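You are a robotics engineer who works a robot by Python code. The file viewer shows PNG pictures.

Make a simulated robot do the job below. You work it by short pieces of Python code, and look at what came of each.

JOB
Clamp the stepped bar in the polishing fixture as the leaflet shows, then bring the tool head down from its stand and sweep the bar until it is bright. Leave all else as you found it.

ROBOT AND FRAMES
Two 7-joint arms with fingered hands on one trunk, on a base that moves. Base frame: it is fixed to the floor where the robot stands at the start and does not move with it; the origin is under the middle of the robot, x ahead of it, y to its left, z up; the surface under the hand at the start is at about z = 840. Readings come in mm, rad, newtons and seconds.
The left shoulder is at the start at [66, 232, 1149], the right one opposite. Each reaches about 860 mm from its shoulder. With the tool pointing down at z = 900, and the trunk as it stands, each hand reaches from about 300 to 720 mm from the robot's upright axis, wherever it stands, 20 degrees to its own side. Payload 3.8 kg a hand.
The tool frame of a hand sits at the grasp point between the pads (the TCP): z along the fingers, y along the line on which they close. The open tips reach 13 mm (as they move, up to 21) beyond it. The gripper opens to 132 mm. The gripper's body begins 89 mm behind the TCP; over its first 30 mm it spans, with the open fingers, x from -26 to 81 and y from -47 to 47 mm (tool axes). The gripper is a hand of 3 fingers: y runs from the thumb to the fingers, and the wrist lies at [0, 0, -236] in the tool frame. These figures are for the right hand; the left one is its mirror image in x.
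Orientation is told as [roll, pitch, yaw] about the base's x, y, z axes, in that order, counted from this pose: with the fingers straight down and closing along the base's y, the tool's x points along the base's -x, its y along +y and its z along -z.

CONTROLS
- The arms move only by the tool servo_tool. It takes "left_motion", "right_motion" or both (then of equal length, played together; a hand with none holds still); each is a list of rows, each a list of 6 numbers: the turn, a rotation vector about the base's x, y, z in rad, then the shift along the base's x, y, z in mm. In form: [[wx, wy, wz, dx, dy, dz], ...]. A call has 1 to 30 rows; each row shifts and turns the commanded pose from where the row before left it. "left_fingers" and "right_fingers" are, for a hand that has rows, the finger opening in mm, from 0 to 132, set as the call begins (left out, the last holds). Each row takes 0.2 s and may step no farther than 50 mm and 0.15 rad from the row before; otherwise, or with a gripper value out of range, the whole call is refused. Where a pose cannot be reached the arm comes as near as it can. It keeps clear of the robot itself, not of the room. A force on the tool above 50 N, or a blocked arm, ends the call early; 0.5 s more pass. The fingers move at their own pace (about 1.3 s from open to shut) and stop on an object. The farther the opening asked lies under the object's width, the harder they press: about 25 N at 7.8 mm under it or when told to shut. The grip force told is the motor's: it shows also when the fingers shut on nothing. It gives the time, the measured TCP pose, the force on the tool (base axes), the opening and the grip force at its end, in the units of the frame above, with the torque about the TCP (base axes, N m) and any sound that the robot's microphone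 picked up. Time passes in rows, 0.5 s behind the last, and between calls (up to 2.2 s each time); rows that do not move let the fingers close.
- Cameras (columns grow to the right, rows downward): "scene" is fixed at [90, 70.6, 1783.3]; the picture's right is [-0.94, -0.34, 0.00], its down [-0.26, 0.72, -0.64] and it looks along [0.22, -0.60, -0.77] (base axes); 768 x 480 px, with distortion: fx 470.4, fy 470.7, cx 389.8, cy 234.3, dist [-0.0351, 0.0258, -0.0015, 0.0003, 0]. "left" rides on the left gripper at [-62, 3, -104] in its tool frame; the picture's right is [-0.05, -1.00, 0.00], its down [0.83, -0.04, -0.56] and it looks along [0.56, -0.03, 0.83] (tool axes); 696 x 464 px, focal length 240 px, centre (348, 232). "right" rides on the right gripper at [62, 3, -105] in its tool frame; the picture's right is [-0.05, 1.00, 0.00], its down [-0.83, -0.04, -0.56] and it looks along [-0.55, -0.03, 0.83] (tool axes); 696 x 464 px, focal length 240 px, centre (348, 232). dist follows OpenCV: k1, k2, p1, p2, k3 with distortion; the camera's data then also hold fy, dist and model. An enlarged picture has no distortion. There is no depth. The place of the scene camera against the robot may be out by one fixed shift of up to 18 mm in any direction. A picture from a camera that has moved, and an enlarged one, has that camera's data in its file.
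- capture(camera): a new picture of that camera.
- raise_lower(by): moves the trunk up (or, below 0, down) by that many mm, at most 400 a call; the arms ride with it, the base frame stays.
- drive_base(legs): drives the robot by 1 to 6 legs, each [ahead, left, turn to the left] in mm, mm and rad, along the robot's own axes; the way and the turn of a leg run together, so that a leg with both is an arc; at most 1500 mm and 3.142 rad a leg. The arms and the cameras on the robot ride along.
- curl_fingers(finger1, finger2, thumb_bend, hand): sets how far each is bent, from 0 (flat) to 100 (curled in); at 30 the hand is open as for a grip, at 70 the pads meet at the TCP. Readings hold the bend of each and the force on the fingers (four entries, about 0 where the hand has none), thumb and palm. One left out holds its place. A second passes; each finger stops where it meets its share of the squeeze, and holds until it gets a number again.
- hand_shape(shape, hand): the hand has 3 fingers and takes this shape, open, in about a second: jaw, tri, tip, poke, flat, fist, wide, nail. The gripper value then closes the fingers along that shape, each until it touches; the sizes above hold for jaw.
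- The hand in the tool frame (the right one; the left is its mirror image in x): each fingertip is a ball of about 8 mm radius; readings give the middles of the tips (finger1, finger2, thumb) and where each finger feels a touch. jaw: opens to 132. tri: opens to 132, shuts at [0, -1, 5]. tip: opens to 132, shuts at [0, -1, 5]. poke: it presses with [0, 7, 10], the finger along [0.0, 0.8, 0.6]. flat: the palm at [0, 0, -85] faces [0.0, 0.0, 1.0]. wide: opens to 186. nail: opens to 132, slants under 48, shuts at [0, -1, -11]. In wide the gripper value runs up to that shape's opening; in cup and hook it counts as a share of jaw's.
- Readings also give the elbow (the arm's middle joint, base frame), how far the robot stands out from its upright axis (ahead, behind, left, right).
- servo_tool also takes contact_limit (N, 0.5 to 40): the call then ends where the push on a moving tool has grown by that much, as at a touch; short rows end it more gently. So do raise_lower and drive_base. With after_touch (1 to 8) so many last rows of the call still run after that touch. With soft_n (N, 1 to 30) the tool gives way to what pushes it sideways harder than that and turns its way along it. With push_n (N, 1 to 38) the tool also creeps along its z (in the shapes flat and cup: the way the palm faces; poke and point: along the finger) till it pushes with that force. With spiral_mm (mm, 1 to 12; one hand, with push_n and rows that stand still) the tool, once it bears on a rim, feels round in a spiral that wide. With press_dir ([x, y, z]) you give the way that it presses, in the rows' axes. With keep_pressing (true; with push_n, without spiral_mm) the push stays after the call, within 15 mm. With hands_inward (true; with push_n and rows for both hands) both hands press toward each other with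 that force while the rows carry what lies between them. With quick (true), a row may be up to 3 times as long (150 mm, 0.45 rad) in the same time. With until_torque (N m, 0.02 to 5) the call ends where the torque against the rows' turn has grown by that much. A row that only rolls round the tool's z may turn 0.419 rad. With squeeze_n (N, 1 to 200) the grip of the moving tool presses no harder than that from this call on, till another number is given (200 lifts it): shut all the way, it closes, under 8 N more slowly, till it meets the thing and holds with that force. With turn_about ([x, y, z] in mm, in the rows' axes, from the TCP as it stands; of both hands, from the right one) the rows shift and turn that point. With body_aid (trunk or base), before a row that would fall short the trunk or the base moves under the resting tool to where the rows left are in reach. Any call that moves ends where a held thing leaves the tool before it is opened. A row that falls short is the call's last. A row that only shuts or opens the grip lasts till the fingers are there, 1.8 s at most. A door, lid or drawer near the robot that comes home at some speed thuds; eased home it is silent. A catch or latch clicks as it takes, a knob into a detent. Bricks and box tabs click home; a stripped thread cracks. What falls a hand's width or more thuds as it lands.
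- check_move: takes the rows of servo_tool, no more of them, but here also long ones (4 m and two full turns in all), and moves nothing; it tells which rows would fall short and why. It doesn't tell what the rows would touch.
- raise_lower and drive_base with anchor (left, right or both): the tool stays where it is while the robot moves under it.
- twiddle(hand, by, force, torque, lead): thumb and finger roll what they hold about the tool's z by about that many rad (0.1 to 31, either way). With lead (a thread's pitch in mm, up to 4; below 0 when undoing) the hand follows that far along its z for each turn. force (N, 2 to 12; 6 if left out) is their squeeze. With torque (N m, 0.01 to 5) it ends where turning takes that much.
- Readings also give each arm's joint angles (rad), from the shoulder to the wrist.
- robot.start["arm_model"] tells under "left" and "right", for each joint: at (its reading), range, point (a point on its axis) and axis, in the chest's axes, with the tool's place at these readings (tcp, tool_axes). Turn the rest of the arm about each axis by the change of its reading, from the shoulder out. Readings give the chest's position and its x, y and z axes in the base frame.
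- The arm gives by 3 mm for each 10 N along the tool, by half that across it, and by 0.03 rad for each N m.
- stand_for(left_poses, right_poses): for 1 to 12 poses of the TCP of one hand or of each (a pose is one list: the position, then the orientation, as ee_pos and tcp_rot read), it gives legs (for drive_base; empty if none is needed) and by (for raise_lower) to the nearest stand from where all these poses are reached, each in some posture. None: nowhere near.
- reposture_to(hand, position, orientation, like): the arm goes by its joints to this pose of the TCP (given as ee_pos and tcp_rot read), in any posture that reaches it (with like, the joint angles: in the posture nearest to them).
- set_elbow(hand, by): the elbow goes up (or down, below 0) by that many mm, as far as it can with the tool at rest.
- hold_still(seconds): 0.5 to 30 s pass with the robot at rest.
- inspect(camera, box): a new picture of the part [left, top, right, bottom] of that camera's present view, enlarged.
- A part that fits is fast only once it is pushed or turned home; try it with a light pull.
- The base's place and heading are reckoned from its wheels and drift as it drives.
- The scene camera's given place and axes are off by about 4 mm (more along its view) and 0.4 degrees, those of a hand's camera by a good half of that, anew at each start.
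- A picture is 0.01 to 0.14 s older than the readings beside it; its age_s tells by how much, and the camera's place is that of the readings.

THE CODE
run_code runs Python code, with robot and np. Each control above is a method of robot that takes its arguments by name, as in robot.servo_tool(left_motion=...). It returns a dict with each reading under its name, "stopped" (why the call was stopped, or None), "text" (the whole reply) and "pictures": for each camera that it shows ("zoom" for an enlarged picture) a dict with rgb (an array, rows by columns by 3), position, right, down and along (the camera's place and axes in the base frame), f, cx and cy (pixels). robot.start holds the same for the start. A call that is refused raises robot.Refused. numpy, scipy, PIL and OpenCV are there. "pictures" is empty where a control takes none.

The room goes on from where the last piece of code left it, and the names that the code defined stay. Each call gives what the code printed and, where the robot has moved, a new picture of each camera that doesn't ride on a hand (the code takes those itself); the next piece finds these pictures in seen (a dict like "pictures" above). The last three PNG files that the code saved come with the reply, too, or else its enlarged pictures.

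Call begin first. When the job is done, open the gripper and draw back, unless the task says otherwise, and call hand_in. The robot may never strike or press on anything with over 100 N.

Request:
begin()

```text
The code runs in /workdir/runs/start0.
time: 0.0
left_ee_pos: [371.9, -22.3, 1203.3]
left_tcp_rot: [0.0, 0.0, 0.002]
left_ft_force: [0.8, -0.3, 0.1]
left_wrist_torque: [0.0, -0.03, -0.03]
left_finger_gap: 132.0
left_grasp_force: 0.1
left_shape: jaw
left_bend: [30.0, 30.0, 30.0]
left_finger forces: [0.0, 0.0, 0.1, 0.0, 0.1, 0.0]
left_fingertips: [[-11.6, 74.2, 5.0], [11.9, 73.3, 5.3], [0.5, -75.2, 3.9]]
left_joint angles: [2.538, 0.724, -1.279, 1.511, -0.911, 1.808, -0.106]
left_elbow: [315.6, 257.2, 1352.3]
right_ee_pos: [267.6, -349.2, 1107.2]
right_tcp_rot: [-0.001, 0.0, -0.002]
right_ft_force: [-0.1, 0.7, 0.3]
right_wrist_torque: [0.02, -0.02, -0.04]
right_finger_gap: 131.7
right_grasp_force: 0.1
right_shape: jaw
right_bend: [30.0, 30.0, 30.0]
right_finger forces: [0.1, 0.0, 0.0, 0.0, 0.0, 0.0]
right_fingertips: [[12.0, 74.2, 4.8], [-12.0, 74.1, 5.6], [-0.1, -74.4, 3.8]]
right_joint angles: [0.126, 1.796, 0.976, 2.208, -0.915, 1.99, 2.524]
right_elbow: [96.0, -549.0, 1206.6]
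trunk travel left (down, up): [-424.0, 58.0]
robot x, y, heading: [2.6, -2.5, -0.001]
stands out: [458.0, 280.0, 320.0, 622.0]
chest position: [23.3, 0.0, 1127.4]
chest axes: [[0.9384, 0.0, -0.3455], [0.0, 1.0, 0.0], [0.3455, 0.0, 0.9384]]
at 0 s; pictures: scene
```

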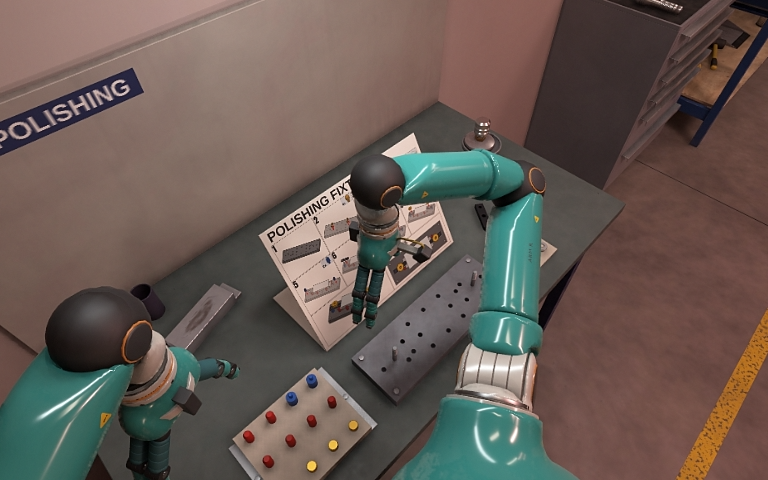

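```python
import numpy as np
from PIL import Image
print(robot.start.keys())
print(robot.start['arm_model'])
for c in ['left','right']:
    r=robot.capture(camera=c)
    p=r['pictures'][c]
    print({k:v for k,v in p.items() if k!='rgb'})
    Image.fromarray(p['rgb']).save(c+'.png')
r=robot.inspect(camera='scene',box=[250,120,480,360])
Image.fromarray(r['pictures']['zoom']['rgb']).save('z.png')
print({k:v for k,v in r['pictures']['zoom'].items() if k!='rgb'})
```

```text
dict_keys(['stopped', 'text', 'time', 'left_ee_pos', 'left_tcp_rot', 'left_ft_force', 'left_wrist_torque', 'left_finger_gap', 'left_grasp_force', 'left_shape', 'left_bend', 'left_finger forces', 'left_fingertips', 'left_joint angles', 'left_elbow', 'right_ee_pos', 'right_tcp_rot', 'right_ft_force', 'right_wrist_torque', 'right_finger_gap', 'right_grasp_force', 'right_shape', 'right_bend', 'right_finger forces', 'right_fingertips', 'right_joint angles', 'right_elbow', 'trunk travel left (down, up)', 'robot x, y, heading', 'stands out', 'chest position', 'chest axes', 'pictures', 'arm_model'])
{'left': {'at': [2.53788, 0.72379, -1.27898, 1.51215, -0.91106, 1.80799, -0.10647], 'range': [[-1.15192, 2.96706], [-0.40143, 2.56563], [-2.56563, 2.56563], [0.03491, 2.51327], [-2.86234, 2.86234], [-2.00713, 2.00713], [-3.00197, 3.00197]], 'point': [[20.0, 173.9, 0.0], [31.6, 231.9, 35.5], [81.6, 248.5, 116.6], [198.0, 258.1, 312.0], [215.0, 172.8, 360.8], [218.4, -22.7, 412.7], [237.4, -22.7, 361.1]], 'axis': [[0.0, -0.9553, -0.2955], [-0.8232, -0.1678, 0.5424], [-0.5175, -0.171, -0.8384], [0.8556, -0.1187, -0.5039], [-0.017, 0.9664, -0.2565], [0.9332, 0.1074, 0.3428], [-0.3448, -0.0001, 0.9387]], 'slides': [False, False, False, False, False, False, False], 'tcp': [299.9, -22.7, 190.9], 'tool_axes': [[-0.9387, -0.0011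, -0.3448], [-0.0011, 1.0, -0.0003], [0.3448, 0.0001, -0.9387]]}, 'right': {'at': [0.12636, 1.79612, 0.97546, 2.20854, -0.91473, 1.98898, 2.52287], 'range': [[-1.15192, 2.96706], [-0.40143, 2.56563], [-2.56563, 2.56563], [0.03491, 2.51327], [-2.86234, 2.86234], [-2.00713, 2.00713], [-3.00197, 3.00197]], 'point': [[20.0, -173.9, 0.0], [22.6, -242.9, 0.2], [23.5, -337.1, 21.8], [39.0, -551.0, 98.1], [81.2, -499.7, 172.4], [153.7, -349.1, 286.6], [172.7, -349.2, 235.0]], 'axis': [[0.0, -0.9553, 0.2955], [-0.992, -0.0372, -0.1203], [0.0094, -0.9745, 0.224], [-0.8918, 0.0932, 0.4428], [0.3578, 0.7441, 0.5641], [-0.7634, 0.581, -0.2822], [0.3461, -0.0009, -0.9382]], 'slides': [False, False, False, False, False, False, False], 'tcp': [235.5, -349.4, 64.8], 'tool_axes': [[-0.9382, 0.0013, -0.3461], [0.0015, 1.0, -0.0004], [0.3461, -0.0009, -0.9382]]}}
{'position': array([ 434.4,  -20.1, 1306.8]), 'right': array([ 5.360e-02, -9.986e-01, -8.000e-04]), 'down': array([-0.8311, -0.045 ,  0.5543]), 'along': array([-0.5535, -0.029 , -0.8323]), 'f': 240.4, 'cx': 348.0, 'cy': 232.0, 'age_s': 0.043}
{'position': array([ 205.3, -345.1, 1210.3]), 'right': array([ 0.0523,  0.9986, -0.0012]), 'down': array([ 0.8309, -0.0429,  0.5547]), 'along': array([ 0.5539, -0.03  , -0.8321]), 'f': 240.4, 'cx': 348.0, 'cy': 232.0, 'age_s': 0.021}
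{'position': array([  90. ,   70.6, 1783.3]), 'right': array([-0.9392, -0.3435,  0.    ]), 'down': array([-0.2642,  0.7223, -0.6392]), 'along': array([ 0.2195, -0.6003, -0.7691]), 'f': 936.8, 'cx': 433.8, 'cy': 228.1, 'age_s': 0.111}
at 0 s; pictures: left.png, right.png, z.png
```

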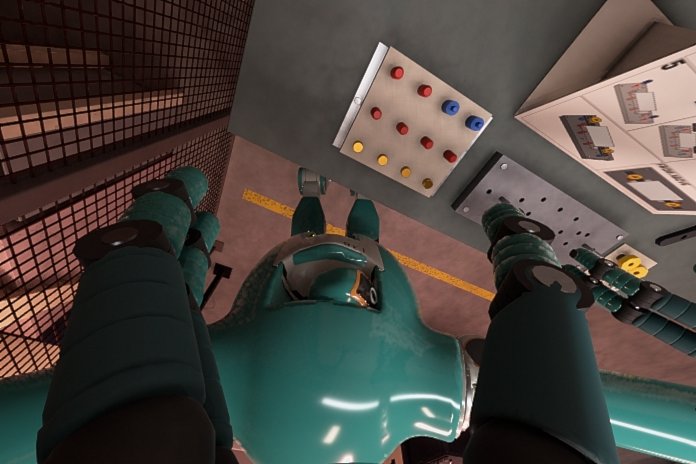

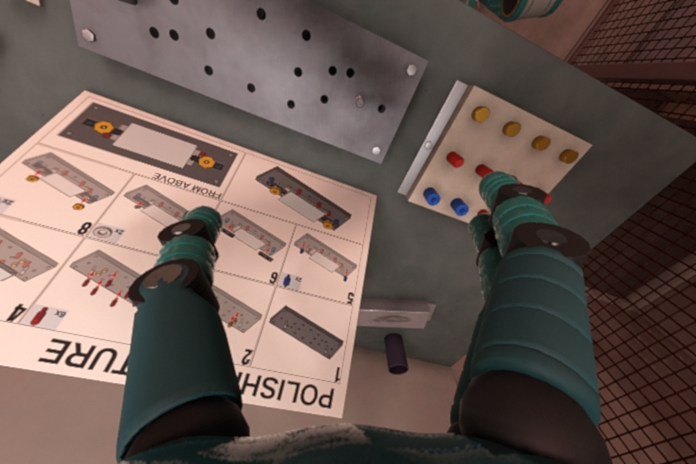

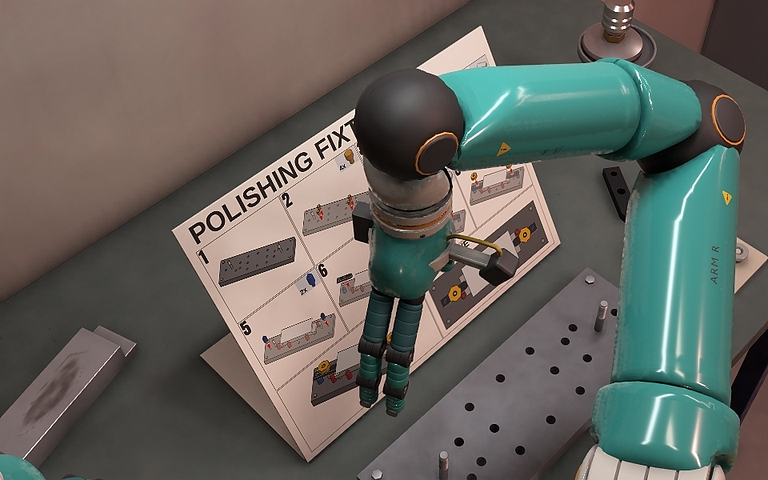

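```python
import cv2
from scipy.spatial.transform import Rotation as Rot
np.set_printoptions(precision=2,suppress=True,linewidth=160)
def ray(p,u,v):
    if 'dist' in p and p.get('dist') is not None:
        K=np.array([[p['f'],0,p['cx']],[0,p.get('fy',p['f']),p['cy']],[0,0,1]])
        x,y=cv2.undistortPoints(np.array([[[u,v]]],float),K,np.array(p['dist'],float))[0,0]
    else:
        x=(u-p['cx'])/p['f'];y=(v-p['cy'])/p['f']
    d=x*np.array(p['right'])+y*np.array(p['down'])+np.array(p['along'])
    return np.array(p['position'],float),d/np.linalg.norm(d)
def onz(p,u,v,z):
    o,d=ray(p,u,v); return o+d*(z-o[2])/d[2]
def proj(p,X):
    X=np.array(X,float)-p['position']
    x,y,z=X@p['right'],X@p['down'],X@p['along']
    x/=z;y/=z
    if 'dist' in p and p.get('dist') is not None:
        k1,k2,p1,p2,k3=p['dist'];r2=x*x+y*y;s=1+k1*r2+k2*r2**2+k3*r2**3
        x,y=x*s+2*p1*x*y+p2*(r2+2*x*x),y*s+p1*(r2+2*y*y)+2*p2*x*y
    return np.array([p['cx']+p['f']*x,p['cy']+p.get('fy',p['f'])*y])
def tri(obs):
    A=np.zeros((3,3));b=np.zeros(3)
    for p,u,v in obs:
        o,d=ray(p,u,v);M=np.eye(3)-np.outer(d,d);A+=M;b+=M@o
    X=np.linalg.solve(A,b)
    return X,[float(np.round(np.linalg.norm(proj(p,X)-[u,v]),1)) for p,u,v in obs]
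S0=robot.start['pictures']['scene']
print({k:v for k,v in S0.items() if k!='rgb'})
for n,(u,v) in dict(plateA=(353,358),plateB=(396,402),plateC=(467,254),tray1=(315,368),tray2=(377,425),tray3=(231,442),leafbl=(327,350),leafbr=(453,243),bar=(205,318),tool=(483,145),tablecorner=(624,206),tableback=(439,101),edge=(380,478),cup=(150,310),clamp=(481,215),nuts=(548,250)).items():
    print(n,onz(S0,u,v,840))
```

```text
{'position': array([  90. ,   70.6, 1783.3]), 'right': array([-0.94, -0.34,  0.  ]), 'down': array([-0.26,  0.72, -0.64]), 'along': array([ 0.22, -0.6 , -0.77]), 'f': 470.4, 'cx': 389.8, 'cy': 234.3, 'fy': 470.7, 'dist': array([-0.04,  0.03, -0.  ,  0.  ,  0.  ]), 'model': 'radial', 'age_s': 0.111}
plateA [ 314.88 -314.47  840.  ]
plateB [ 196.25 -256.41  840.  ]
plateC [ 154.16 -671.85  840.  ]
tray1 [ 381.56 -265.69  840.  ]
tray2 [ 215.92 -200.68  840.  ]
tray3 [467.54 -73.29 840.  ]
leafbl [ 375.12 -312.12  840.  ]
leafbr [ 196.72 -694.12  840.  ]
bar [ 670.24 -286.97  840.  ]
tool [  211.3 -1102.8   840. ]
tablecorner [-213.83 -982.77  840.  ]
tableback [  404.59 -1279.33   840.  ]
edge [ 176.48 -113.45  840.  ]
cup [ 802.69 -260.1   840.  ]
clamp [ 151.01 -813.88  840.  ]
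nuts [ -36.9  -754.96  840.  ]
at 0 s; pictures: none, as the robot has not moved
```

```python
def zoom(cam,box,name='z.png',rot=0):
    r=robot.inspect(camera=cam,box=[int(b) for b in box]);p=r['pictures']['zoom']
    im=Image.fromarray(p['rgb'])
    if rot: im=im.rotate(rot,expand=True)
    if name: im.save(name)
    return p
def cap(cam,name=None):
    p=robot.capture(camera=cam)['pictures'][cam]
    if name: Image.fromarray(p['rgb']).save(name)
    return p
p=zoom('right',[0,80,400,420],'a.png',180)
p=zoom('right',[40,85,260,230],'b.png',180)
p=zoom('right',[200,140,390,270],'c.png',180)
```

```text
at 0 s; pictures: a.png, b.png, c.png
```

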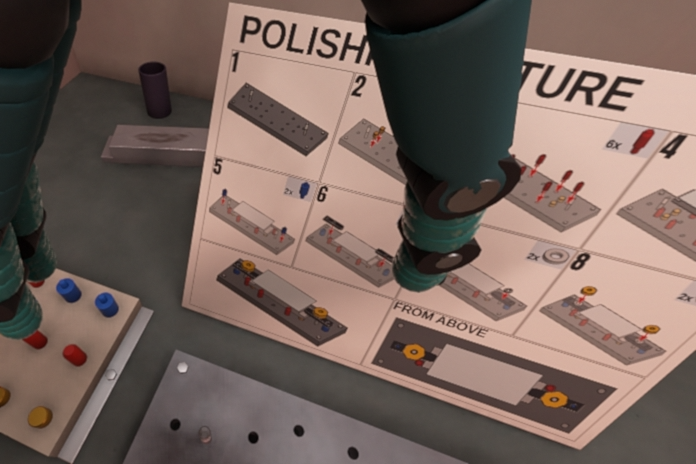

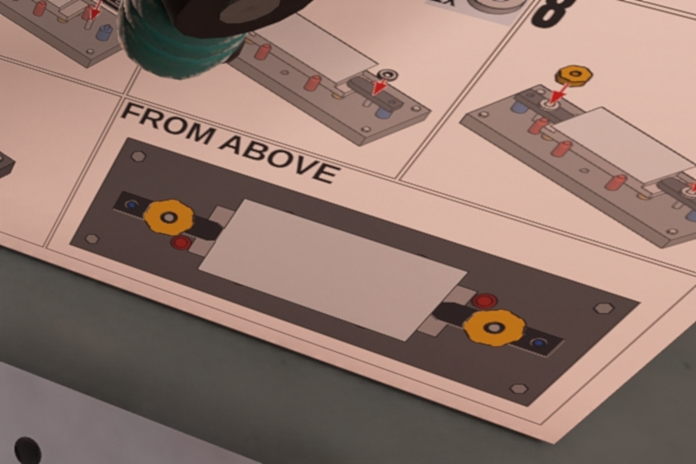

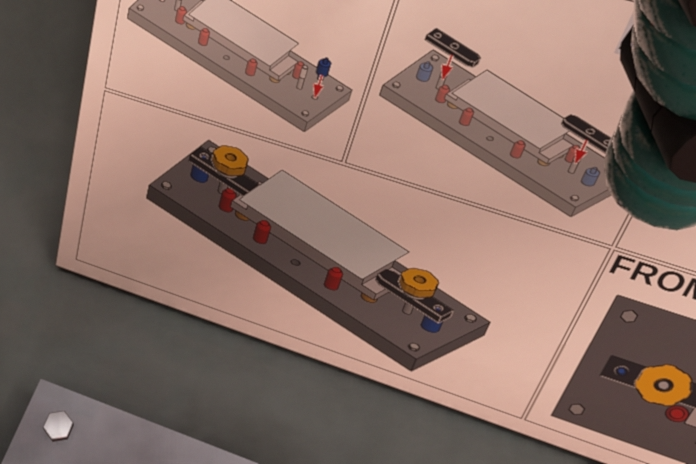

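```python
L0=cap('left');R0c=cap('right')
for a,b,c in [((353,426),(428,183),(480,114)),((333,445),(406,172),(511,129)),((311,466),(382,160),(541,143))]:
    print(tri([(S0,*a),(L0,*b),(R0c,*c)]))
print('plate bolt',tri([(S0,361,358),(L0,503,166),(R0c,376,150)]))
print('plate bolt',tri([(S0,396,391),(L0,466,208),(R0c,411,70)]))
print('leaf bl',tri([(S0,327,350),(L0,515,115),(R0c,377,195)]))
print('leaf br',tri([(S0,453,243),(R0c,85,91)]))
print('leaf tl',tri([(S0,259,235),(R0c,343,418)]))
print('table corner',onz(L0,229,132,840),onz(R0c,696,135,840),onz(L0,490,275,840),onz(R0c,470,0,840))
zoom('scene',[140,260,390,480],'a.png')
zoom('scene',[420,90,640,290],'b.png')
zoom('left',[320,30,660,300],'c.png')
```

```text
(array([ 259.42, -179.34,  864.9 ]), [2.9, 3.6, 2.1])
(array([ 279.86, -133.51,  865.74]), [2.4, 2.9, 1.9])
(array([300.83, -85.99, 865.85]), [1.8, 2.3, 1.6])
plate bolt (array([ 299.07, -313.28,  862.33]), [2.5, 3.9, 1.8])
plate bolt (array([ 206.9 , -272.91,  860.67]), [3.0, 3.8, 2.8])
leaf bl (array([ 380.34, -310.7 ,  842.39]), [2.6, 5.9, 2.9])
leaf br (array([ 205.46, -736.38,  793.18]), [1.7, 3.1])
leaf tl (array([ 510.24, -367.99, 1108.8 ]), [1.0, 2.0])
table corner [331.45 192.56 840.  ] [308.35 156.57 840.  ] [   7.77 -418.99  840.  ] [ 145.36 -204.84  840.  ]
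at 0 s; pictures: a.png, b.png, c.png
```

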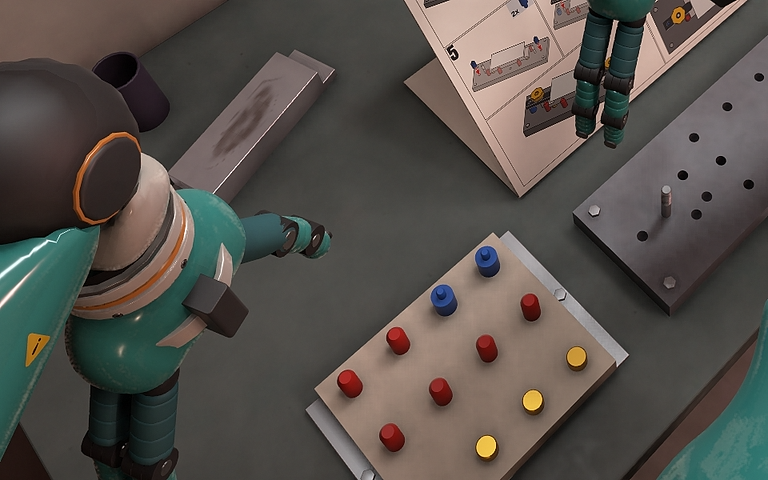

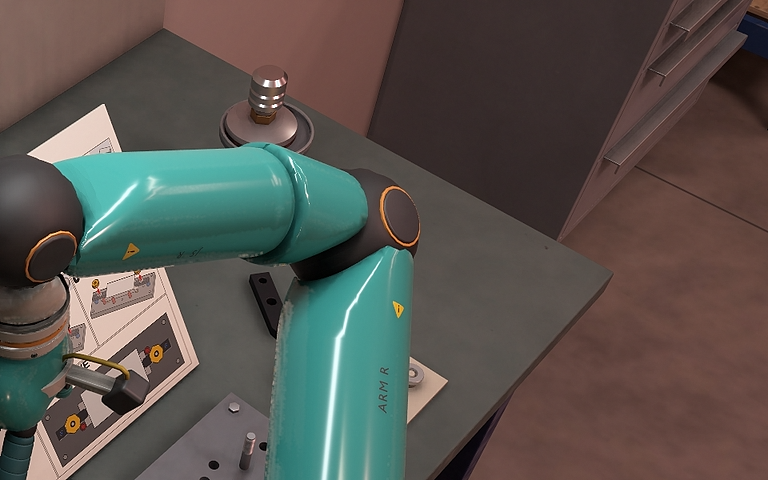

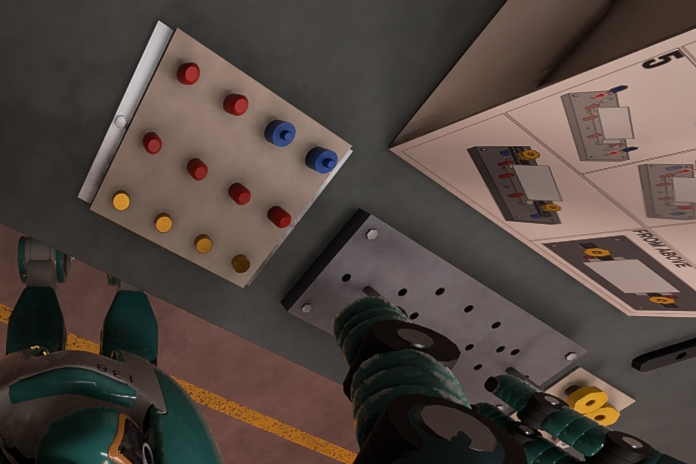

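```python
RD=np.diag([-1.,1,-1])
def Rm(rpy): return Rot.from_euler('xyz',rpy).as_matrix()@RD
def rpy_of(R): return Rot.from_matrix(R@RD).as_euler('xyz')
ST=dict(robot.start)
def upd(r):
    ST.update({k:v for k,v in r.items() if k!='pictures'})
    if r.get('stopped'): print('STOPPED:',r['stopped'])
    return r
def pos(h): return np.array(ST[h+'_ee_pos'],float)
def ori(h): return Rm(ST[h+'_tcp_rot'])
def show(h):
    print(h,'pos',pos(h),'rot',np.round(ST[h+'_tcp_rot'],3).tolist(),'F',ST[h+'_ft_force'],'T',ST[h+'_wrist_torque'],'gap',ST[h+'_finger_gap'],'grip',ST[h+'_grasp_force'],'t',ST['time'])
def rows_to(h,P=None,R=None,step=40,rstep=0.12,p0=None,R0=None,nmin=1):
    p0=pos(h) if p0 is None else np.array(p0,float);R0=ori(h) if R0 is None else R0
    d=np.zeros(3) if P is None else np.array(P,float)-p0
    w=np.zeros(3) if R is None else Rot.from_matrix(R@R0.T).as_rotvec()
    n=max(nmin,int(np.ceil(np.linalg.norm(d)/step)),int(np.ceil(np.linalg.norm(w)/rstep)))
    return [list(map(float,np.r_[w/n,d/n]))]*n
def servo(h,rows,fingers=None,**kw):
    a={h+'_motion':[list(map(float,r)) for r in rows]}
    if fingers is not None: a[h+'_fingers']=float(fingers)
    return upd(robot.servo_tool(**a,**kw))
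def move(h,P=None,R=None,fingers=None,step=40,rstep=0.12,**kw):
    rows=rows_to(h,P,R,step,rstep)
    for i in range(0,len(rows),30):
        r=servo(h,rows[i:i+30],fingers,**kw)
        if r.get('stopped'): break
    return r
def chk(h,P=None,R=None):
    r=robot.check_move(**{h+'_motion':rows_to(h,P,R)[:30]});print(r['text']);return r
chk('right',[150,-400,1200],Rm([0,0,0]))
chk('right',[150,-400,1200],Rm([0,0,-1.5]))
chk('right',[150,-400,1200],Rm([0,0,1.5]))
chk('left',[371,100,1203],Rm([0,0.5,-0.5]))
```

```text
right hand would fall short: row 3, 4 (row 3: joint 1, 6 at its end (1 is at the shoulder); short by 39.0 mm and 0.0 rad; another posture of the arm reaches the last pose; with body_aid the robot looks for a place from which the rows are in reach)
right fingertips at the last pose, as now bent (base frame): [[137.0, -326.0, 1194.0], [161.0, -326.0, 1194.0], [149.0, -475.0, 1195.0]]
right hand would fall short: row 6, 7, 8, 9, 10, 11, 12, 13 (row 6: joint 1, 6, 7 at its end (1 is at the shoulder); short by 5.0 mm and 0.052 rad; another posture of the arm reaches the last pose; with body_aid the robot looks for a place from which the rows are in reach)
right fingertips at the last pose, as now bent (base frame): [[223.0, -383.0, 1194.0], [225.0, -407.0, 1194.0], [75.0, -405.0, 1195.0]]
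right hand would fall short: row 7, 8, 9, 10, 11, 12, 13 (row 7: joint 1, 6 at its end (1 is at the shoulder); short by 4.0 mm and 0.035 rad; another posture of the arm reaches the last pose; with body_aid the robot looks for a place from which the rows are in reach)
right fingertips at the last pose, as now bent (base frame): [[75.0, -407.0, 1194.0], [77.0, -383.0, 1194.0], [225.0, -405.0, 1195.0]]
every row is in reach
left fingertips at the last pose, as now bent (base frame): [[413.0, 161.0, 1192.0], [395.0, 171.0, 1204.0], [333.0, 35.0, 1199.0]]
at 0 s; pictures: scene
```

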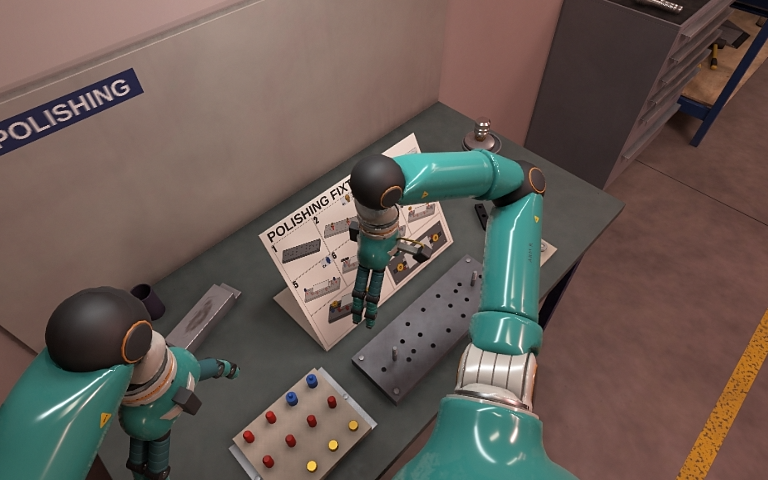

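```python
r=upd(robot.drive_base(legs=[[-110,49,0],[0,0,-0.418],[0,-230,0]]))
print(r['text'])
cap('left','a.png');cap('right','b.png')
```

```text
time: 5.0
left_ee_pos: [124.2, -330.8, 1202.8]
left_tcp_rot: [0.001, 0.001, -0.424]
left_ft_force: [0.1, 0.4, -0.3]
left_wrist_torque: [-0.03, 0.03, 0.0]
left_finger_gap: 132.0
left_grasp_force: 0.2
left_shape: jaw
left_bend: [30.0, 30.0, 30.0]
left_finger forces: [0.1, 0.1, 0.1, 0.1, 0.0, 0.1]
left_fingertips: [[-11.6, 74.2, 5.0], [11.9, 73.3, 5.3], [0.5, -75.2, 3.9]]
left_joint angles: [2.538, 0.724, -1.279, 1.511, -0.911, 1.808, -0.106]
left_elbow: [192.2, -50.8, 1348.9]
right_ee_pos: [-104.4, -586.4, 1106.5]
right_tcp_rot: [-0.002, 0.0, -0.426]
right_ft_force: [-0.1, 0.6, -0.6]
right_wrist_torque: [-0.03, 0.01, 0.0]
right_finger_gap: 131.7
right_grasp_force: 0.2
right_shape: jaw
right_bend: [30.0, 30.0, 30.0]
right_finger forces: [0.0, 0.0, 0.1, 0.0, 0.0, 0.1]
right_fingertips: [[12.0, 74.2, 4.8], [-12.0, 74.1, 5.6], [-0.1, -74.4, 3.8]]
right_joint angles: [0.126, 1.796, 0.976, 2.208, -0.915, 1.99, 2.524]
right_elbow: [-345.7, -701.0, 1203.5]
trunk travel left (down, up): [-424.0, 58.0]
robot x, y, heading: [-209.2, -158.6, -0.423]
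stands out: [458.0, 280.0, 320.0, 622.0]
chest position: [-183.1, -168.1, 1127.7]
chest axes: [[0.8552, -0.3864, -0.3453], [0.4118, 0.9113, 0.0002], [0.3146, -0.1424, 0.9385]]
at 5 s; pictures: scene, a.png, b.png
```

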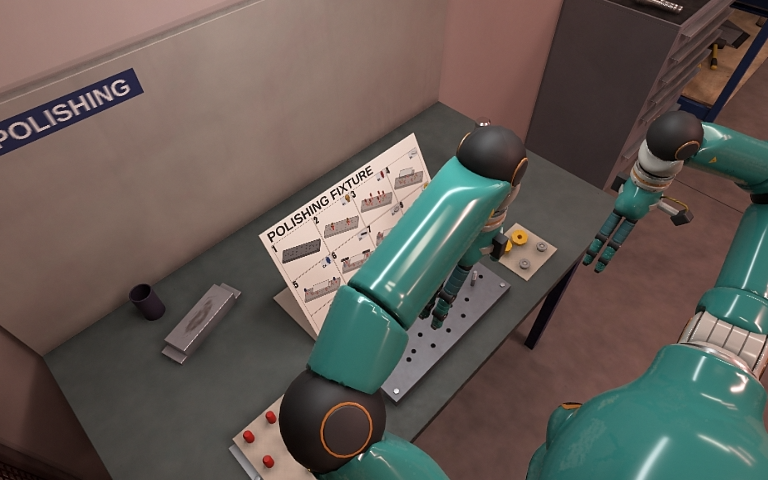

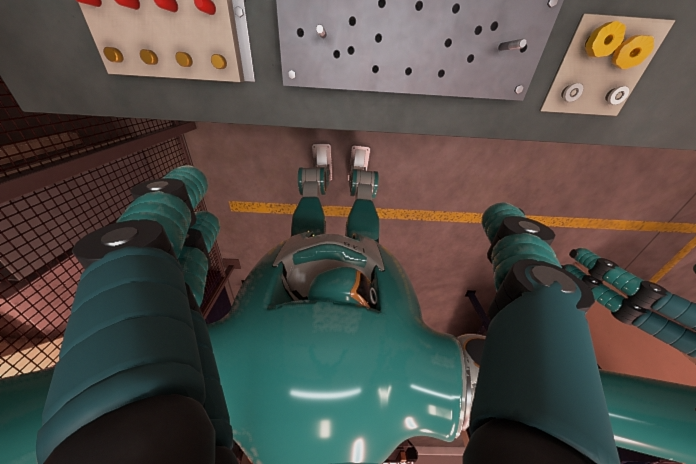

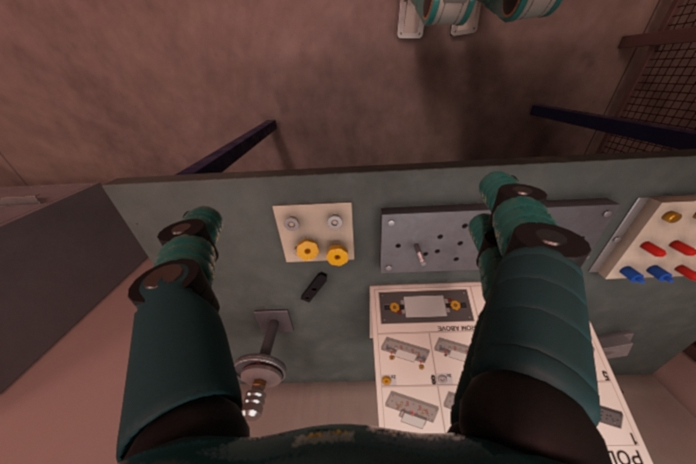

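```python
TH=-0.42
RT=Rot.from_euler('z',TH).as_matrix()
def B(p): return RT@np.array(p,float)      # bench -> base
def T(p): return RT.T@np.array(p,float)    # base -> bench
def RB(r=0,p=0,y=0): return RT@Rm([r,p,y])
def tpos(h): return T(pos(h))
def trot(h): return rpy_of(RT.T@ori(h))
def show(h):
    print(h,'T-pos',tpos(h),'rot',np.round(trot(h),3).tolist(),'F',T(ST[h+'_ft_force']).round(1),'Tq',T(ST[h+'_wrist_torque']),'gap',ST[h+'_finger_gap'],'grip',ST[h+'_grasp_force'],'t',ST['time'])
def base(): 
    x,y,a=ST['robot x, y, heading'];print('base T',T([x,y,0])[:2],round(a-TH,4),'trunk',ST['trunk travel left (down, up)'])
show('left');show('right');base()
chk('left',B([330,30,1100]),RB())
move('left',B([330,30,1100]),RB())
show('left');print(T(ST['left_elbow']))
p=zoom('scene',[250,125,470,355],'a.png')
```

```text
left T-pos [ 248.29 -251.41 1202.8 ] rot [0.001, 0.001, -0.004] F [-0.1  0.4 -0.3] Tq [-0.04  0.02  0.  ] gap 132.0 grip 0.2 t 5.0
right T-pos [ 143.78 -578.01 1106.5 ] rot [-0.002, -0.0, -0.006] F [-0.3  0.5 -0.6] Tq [-0.03 -0.    0.  ] gap 131.7 grip 0.2 t 5.0
base T [-126.35 -230.12] -0.003 trunk [-424.0, 58.0]
every row is in reach
left fingertips at the last pose, as now bent (base frame): [[355.0, -44.0, 1095.0], [333.0, -35.0, 1095.0], [283.0, -176.0, 1096.0]]
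left T-pos [ 329.26   30.29 1099.3 ] rot [-0.003, 0.001, -0.003] F [-0.1 -0.7 -0.4] Tq [0.04 0.01 0.01] gap 132.0 grip 0.1 t 7.1
[ 131.99  240.53 1257.9 ]
at 7 s; pictures: scene, a.png
```

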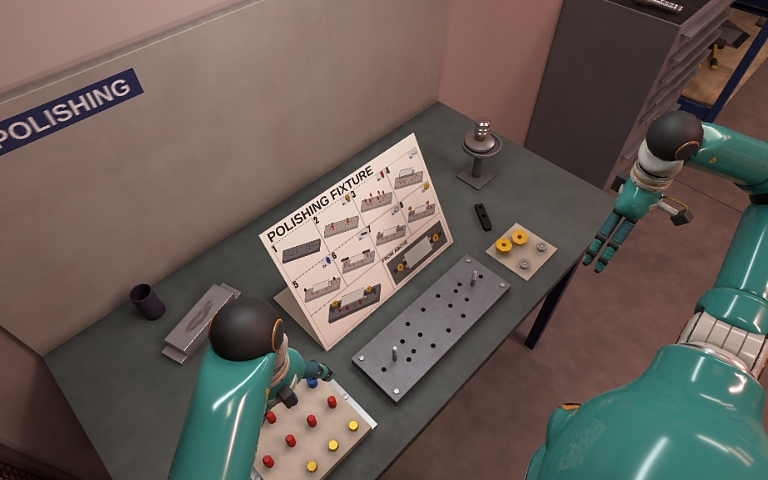

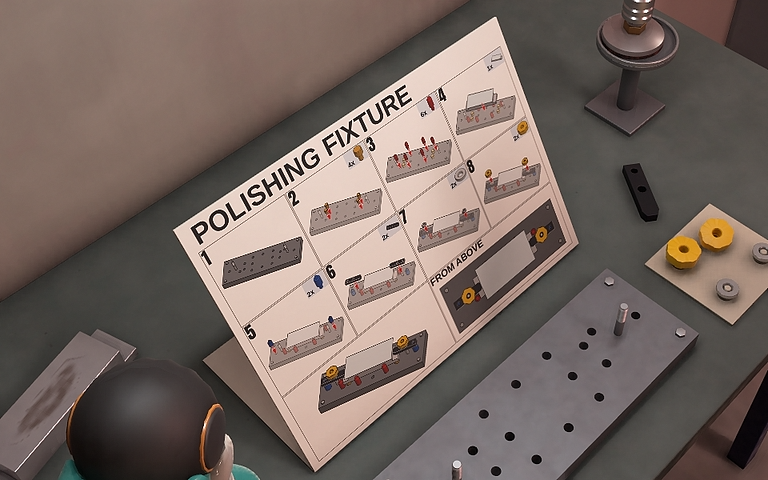

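```python
SC=seen['scene']
def subpx(p,X): return proj(p,X)
# leaflet corners in zoom p
cz=np.array([[173,231],[495,16],[579,243],[315,471]],float)
pz=p
def z2dir(p,u,v): return ray(p,u,v)[1]
def panel(x0,y0,x1,y1,W=1000,name='a.png'):
    H=cv2.getPerspectiveTransform(np.float32([[0,0],[1,0],[1,1],[0,1]]),np.float32(cz))
    q=cv2.perspectiveTransform(np.float32([[[x0,y0],[x1,y0],[x1,y1],[x0,y1]]]),H)[0]
    X=[pz['position']+z2dir(pz,*a)*1000 for a in q]
    s=np.array([proj(SC,x) for x in X])
    z=zoom('scene',[s[:,0].min()-2,s[:,1].min()-2,s[:,0].max()+2,s[:,1].max()+2],None)
    q2=np.float32([proj(z,x) for x in X])
    Hh=int(W*(y1-y0)*0.707/(x1-x0))
    M=cv2.getPerspectiveTransform(q2,np.float32([[0,0],[W,0],[W,Hh],[0,Hh]]))
    im=cv2.warpPerspective(z['rgb'],M,(W,Hh),flags=cv2.INTER_CUBIC)
    Image.fromarray(im).save(name)
panel(0.02,0.12,0.52,0.44,1400,'a.png')
panel(0.48,0.12,0.99,0.44,1400,'b.png')
panel(0.0,0.0,1,1,1400,'c.png')
```

```text
at 7 s; pictures: a.png, b.png, c.png
```

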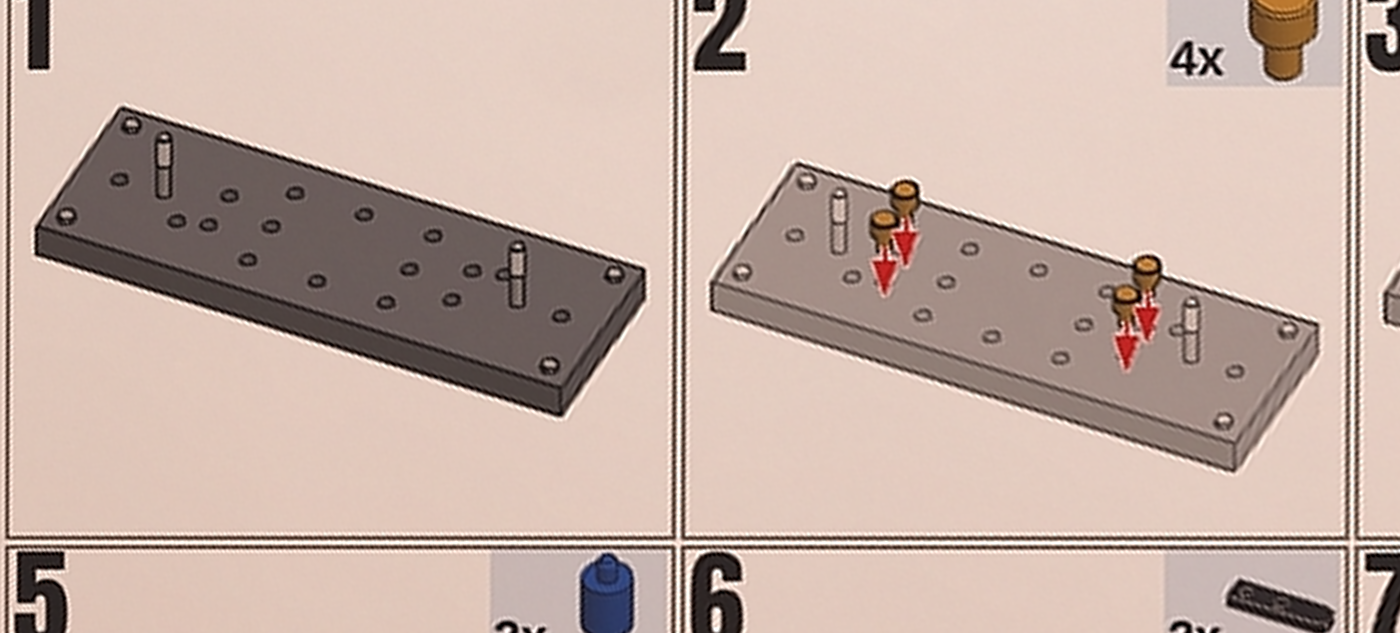

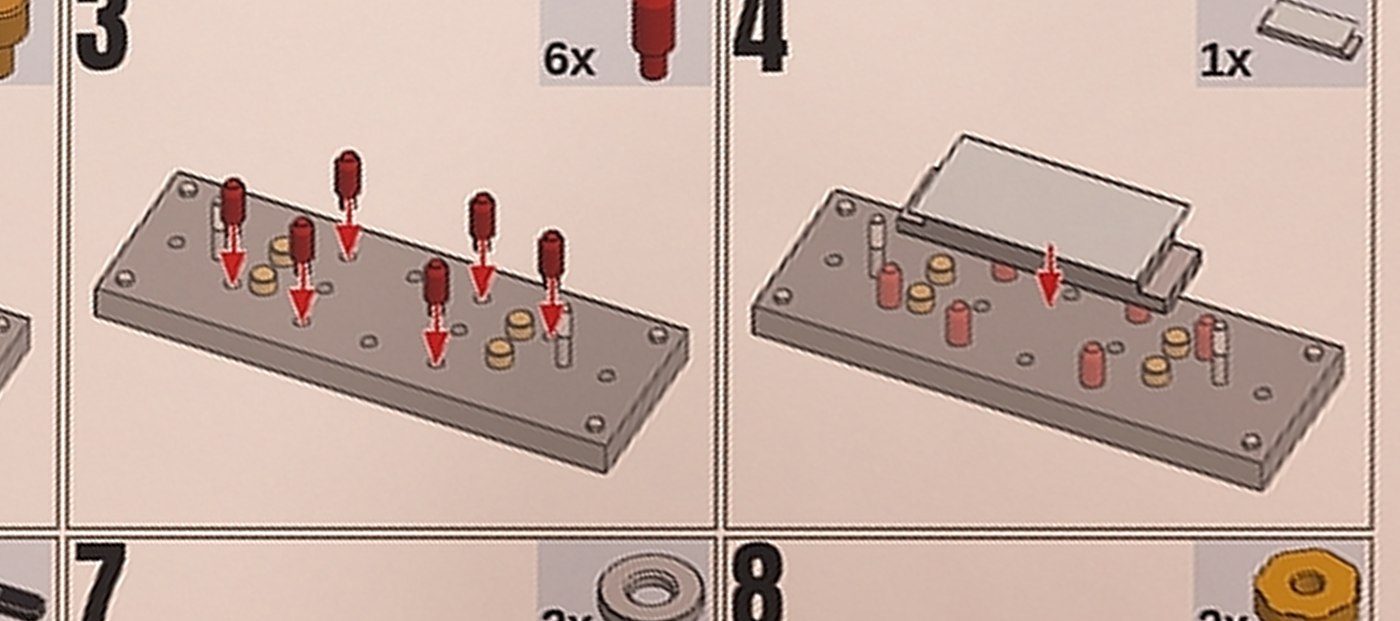

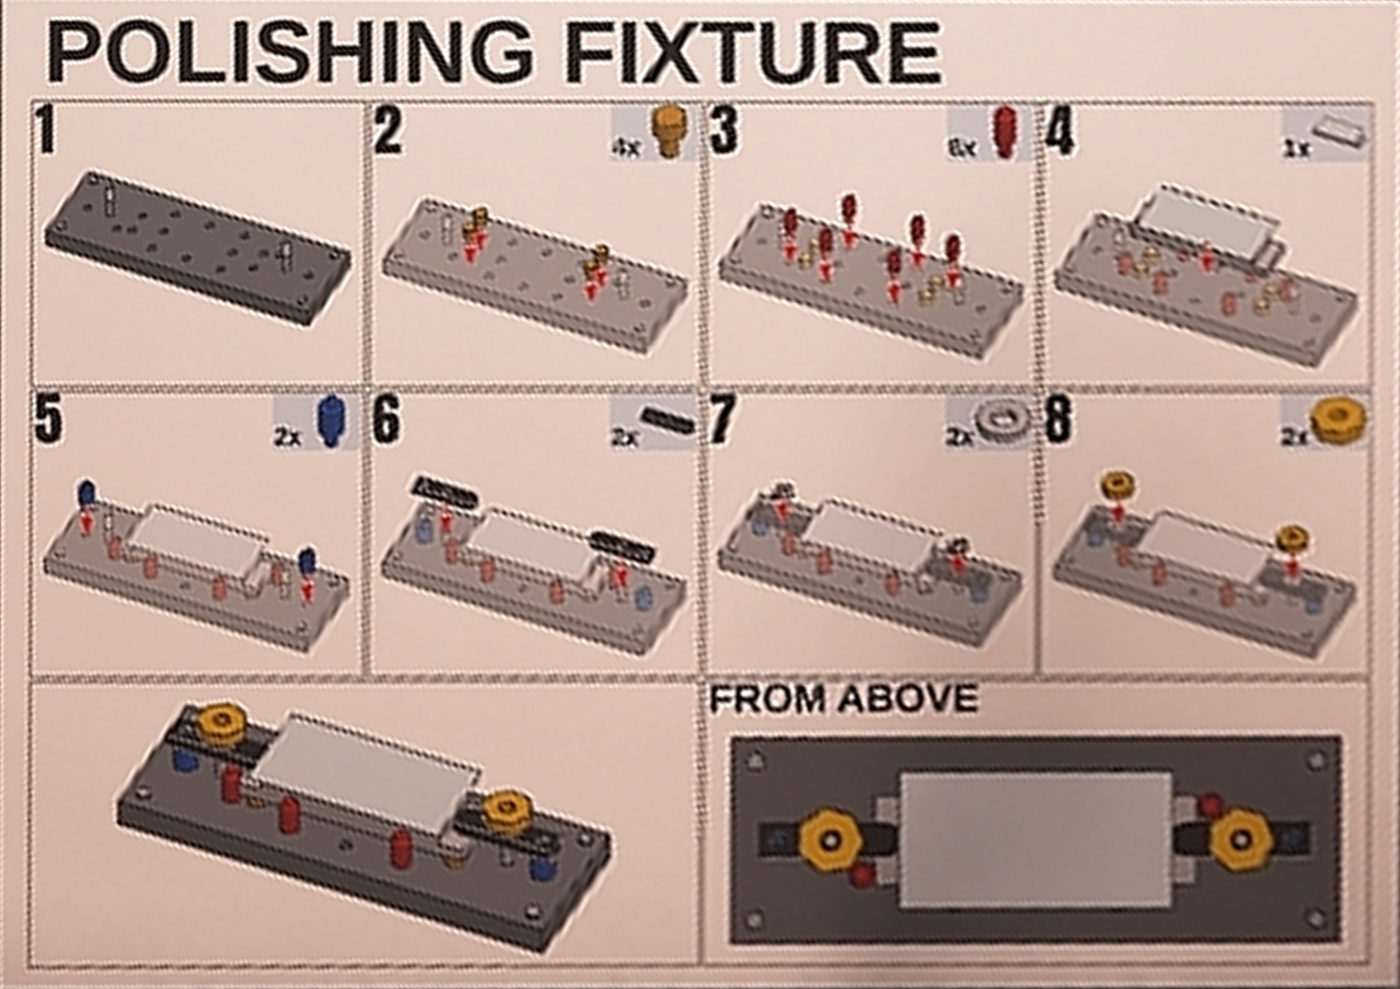

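```python
panel(0.02,0.39,0.52,0.70,1400,'a.png')
panel(0.02,0.68,0.52,0.99,1400,'b.png')
zoom('scene',[120,265,260,375],'c.png')
```

```text
at 7 s; pictures: a.png, b.png, c.png
```

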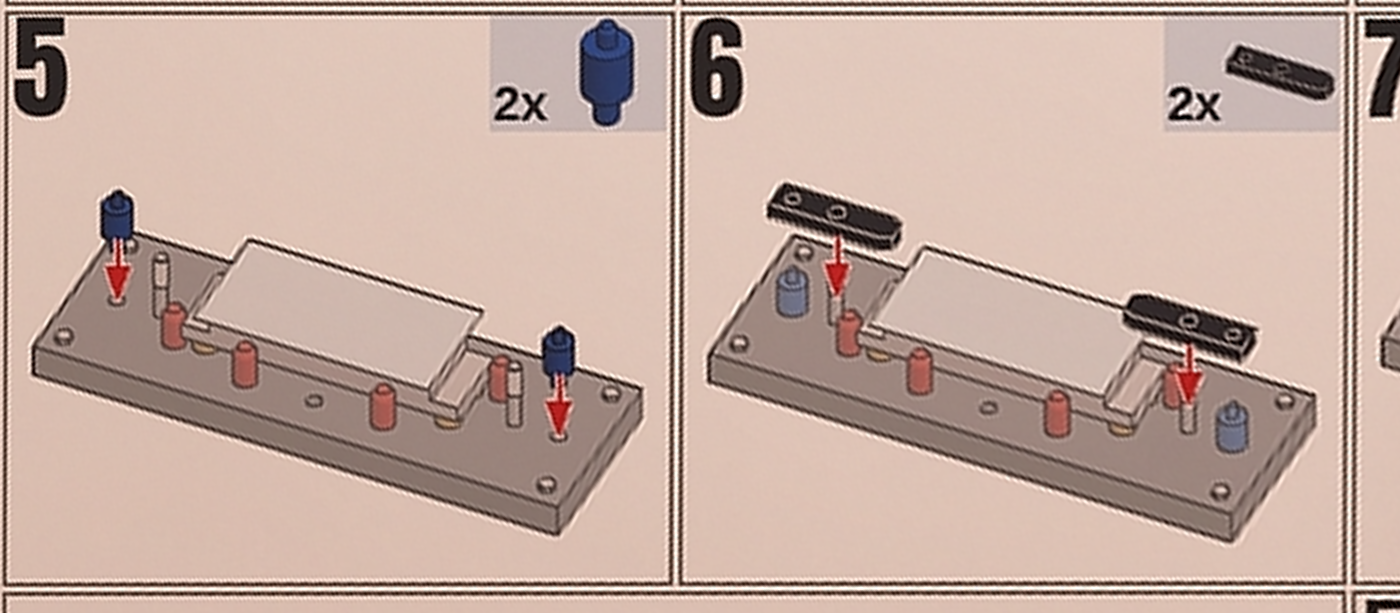

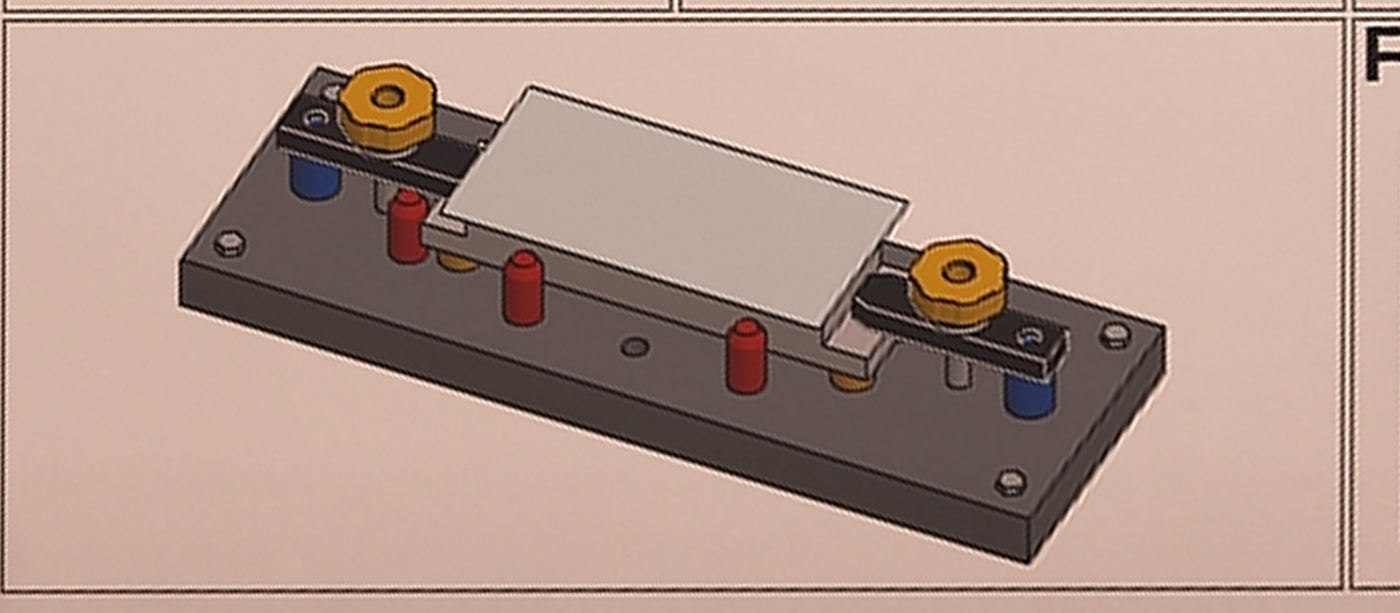

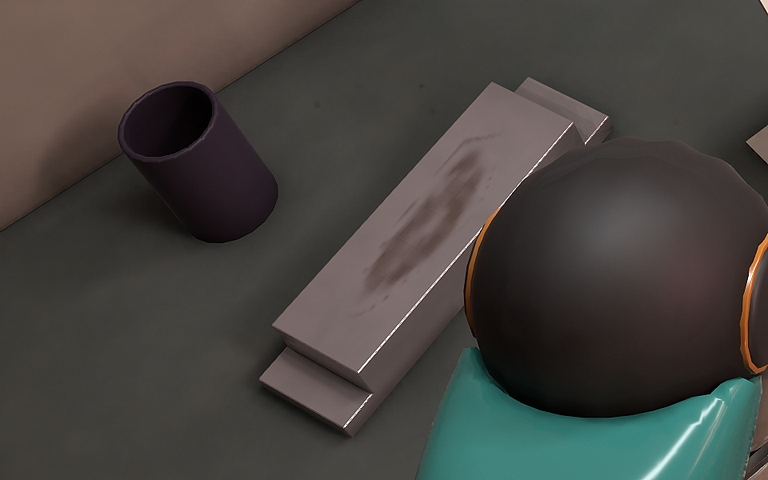

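```python
zp=zoom('scene',[340,245,520,410],'a.png')
zoom('scene',[450,190,570,285],'b.png')
zoom('scene',[430,105,540,195],'c.png')
```

```text
at 7 s; pictures: a.png, b.png, c.png
```

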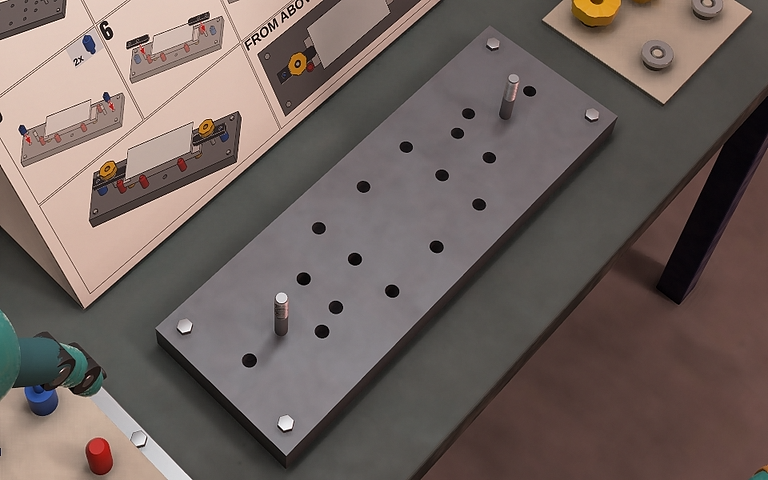

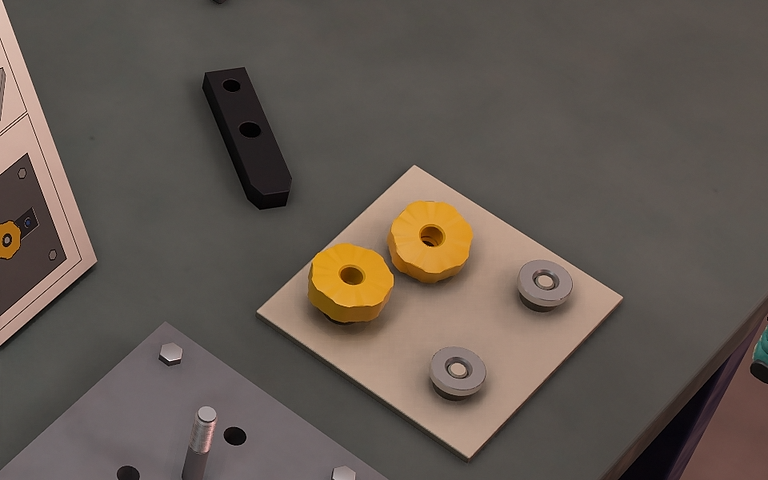

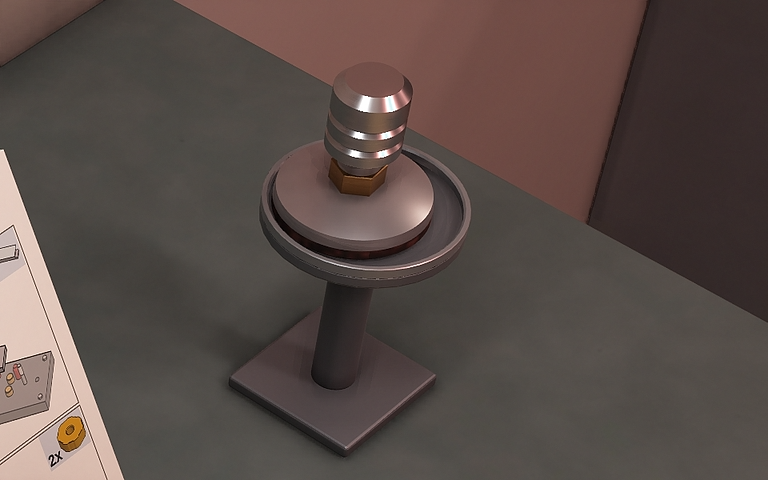

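```python
print(ST['left_joint angles'])
chk('left',B([520,0,1080]),RB(0,-0.3,0)@RD@Rm([0,0,1.8]))
Rl=RB(0,-0.3,0)@RD@Rm([0,0,1.8])
print(rpy_of(RT.T@Rl))
```

```text
[2.159, 1.433, -1.309, 1.815, -1.141, 1.791, -0.654]
every row is in reach
left fingertips at the last pose, as now bent (base frame): [[409.0, -189.0, 1054.0], [405.0, -213.0, 1056.0], [547.0, -226.0, 1098.0]]
[-0.29  0.07  1.79]
at 7 s; pictures: scene
```

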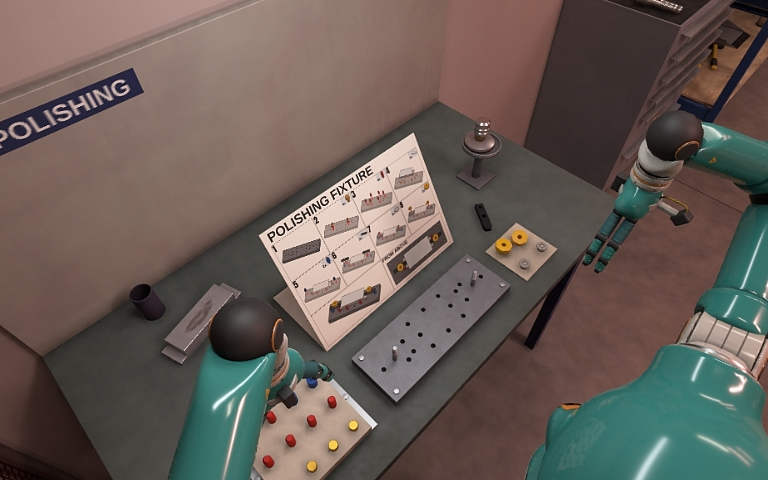

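```python
move('left',B([520,0,1080]),Rl)
show('left');print(T(ST['left_elbow']),ST['left_joint angles'])
La=cap('left','a.png')
```

```text
left T-pos [ 520.49   -0.62 1080.5 ] rot [-0.291, 0.066, 1.791] F [-0.2 -0.3  0.3] Tq [ 0.02 -0.02 -0.05] gap 132.0 grip 0.0 t 10.8
[ 207.09  164.33 1258.4 ] [2.159, 1.093, -1.497, 1.295, -1.419, 1.461, 0.906]
at 11 s; pictures: scene, a.png
```

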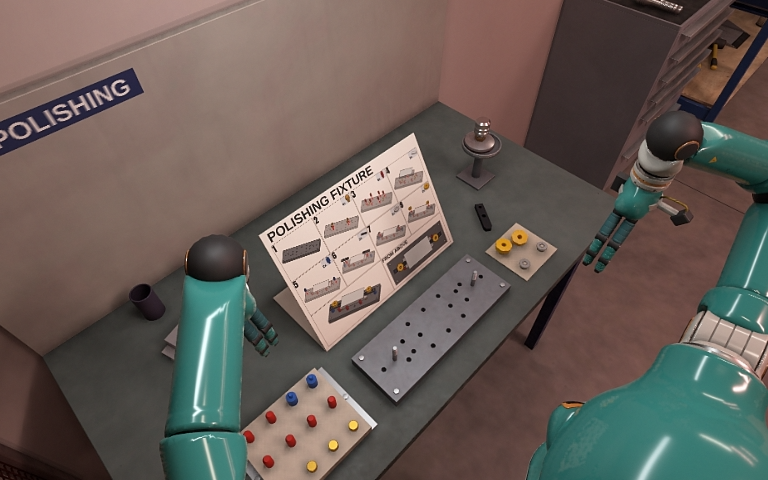

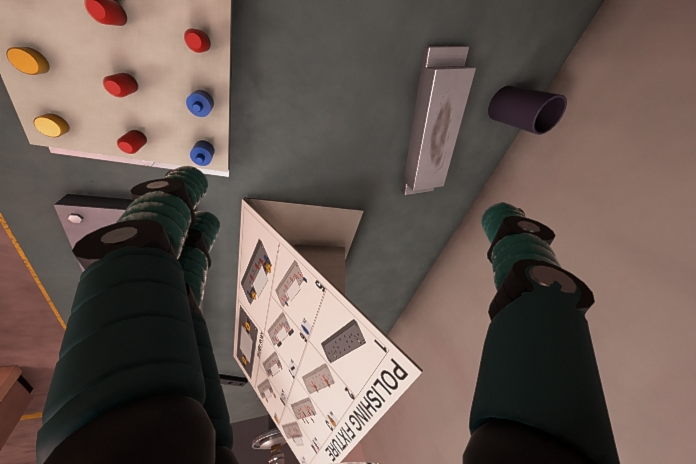

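```python
def bright(name,g=0.6):
    a=np.array(Image.open(name)).astype(float)/255
    Image.fromarray((a**g*255).astype(np.uint8)).save(name)
zoom('left',[470,60,600,160],'a.png');bright('a.png',0.5)
zoom('left',[200,180,460,464],'b.png');bright('b.png')
zoom('right',[200,240,420,420],'c.png',180);bright('c.png')
```

```text
at 11 s; pictures: a.png, b.png, c.png
```

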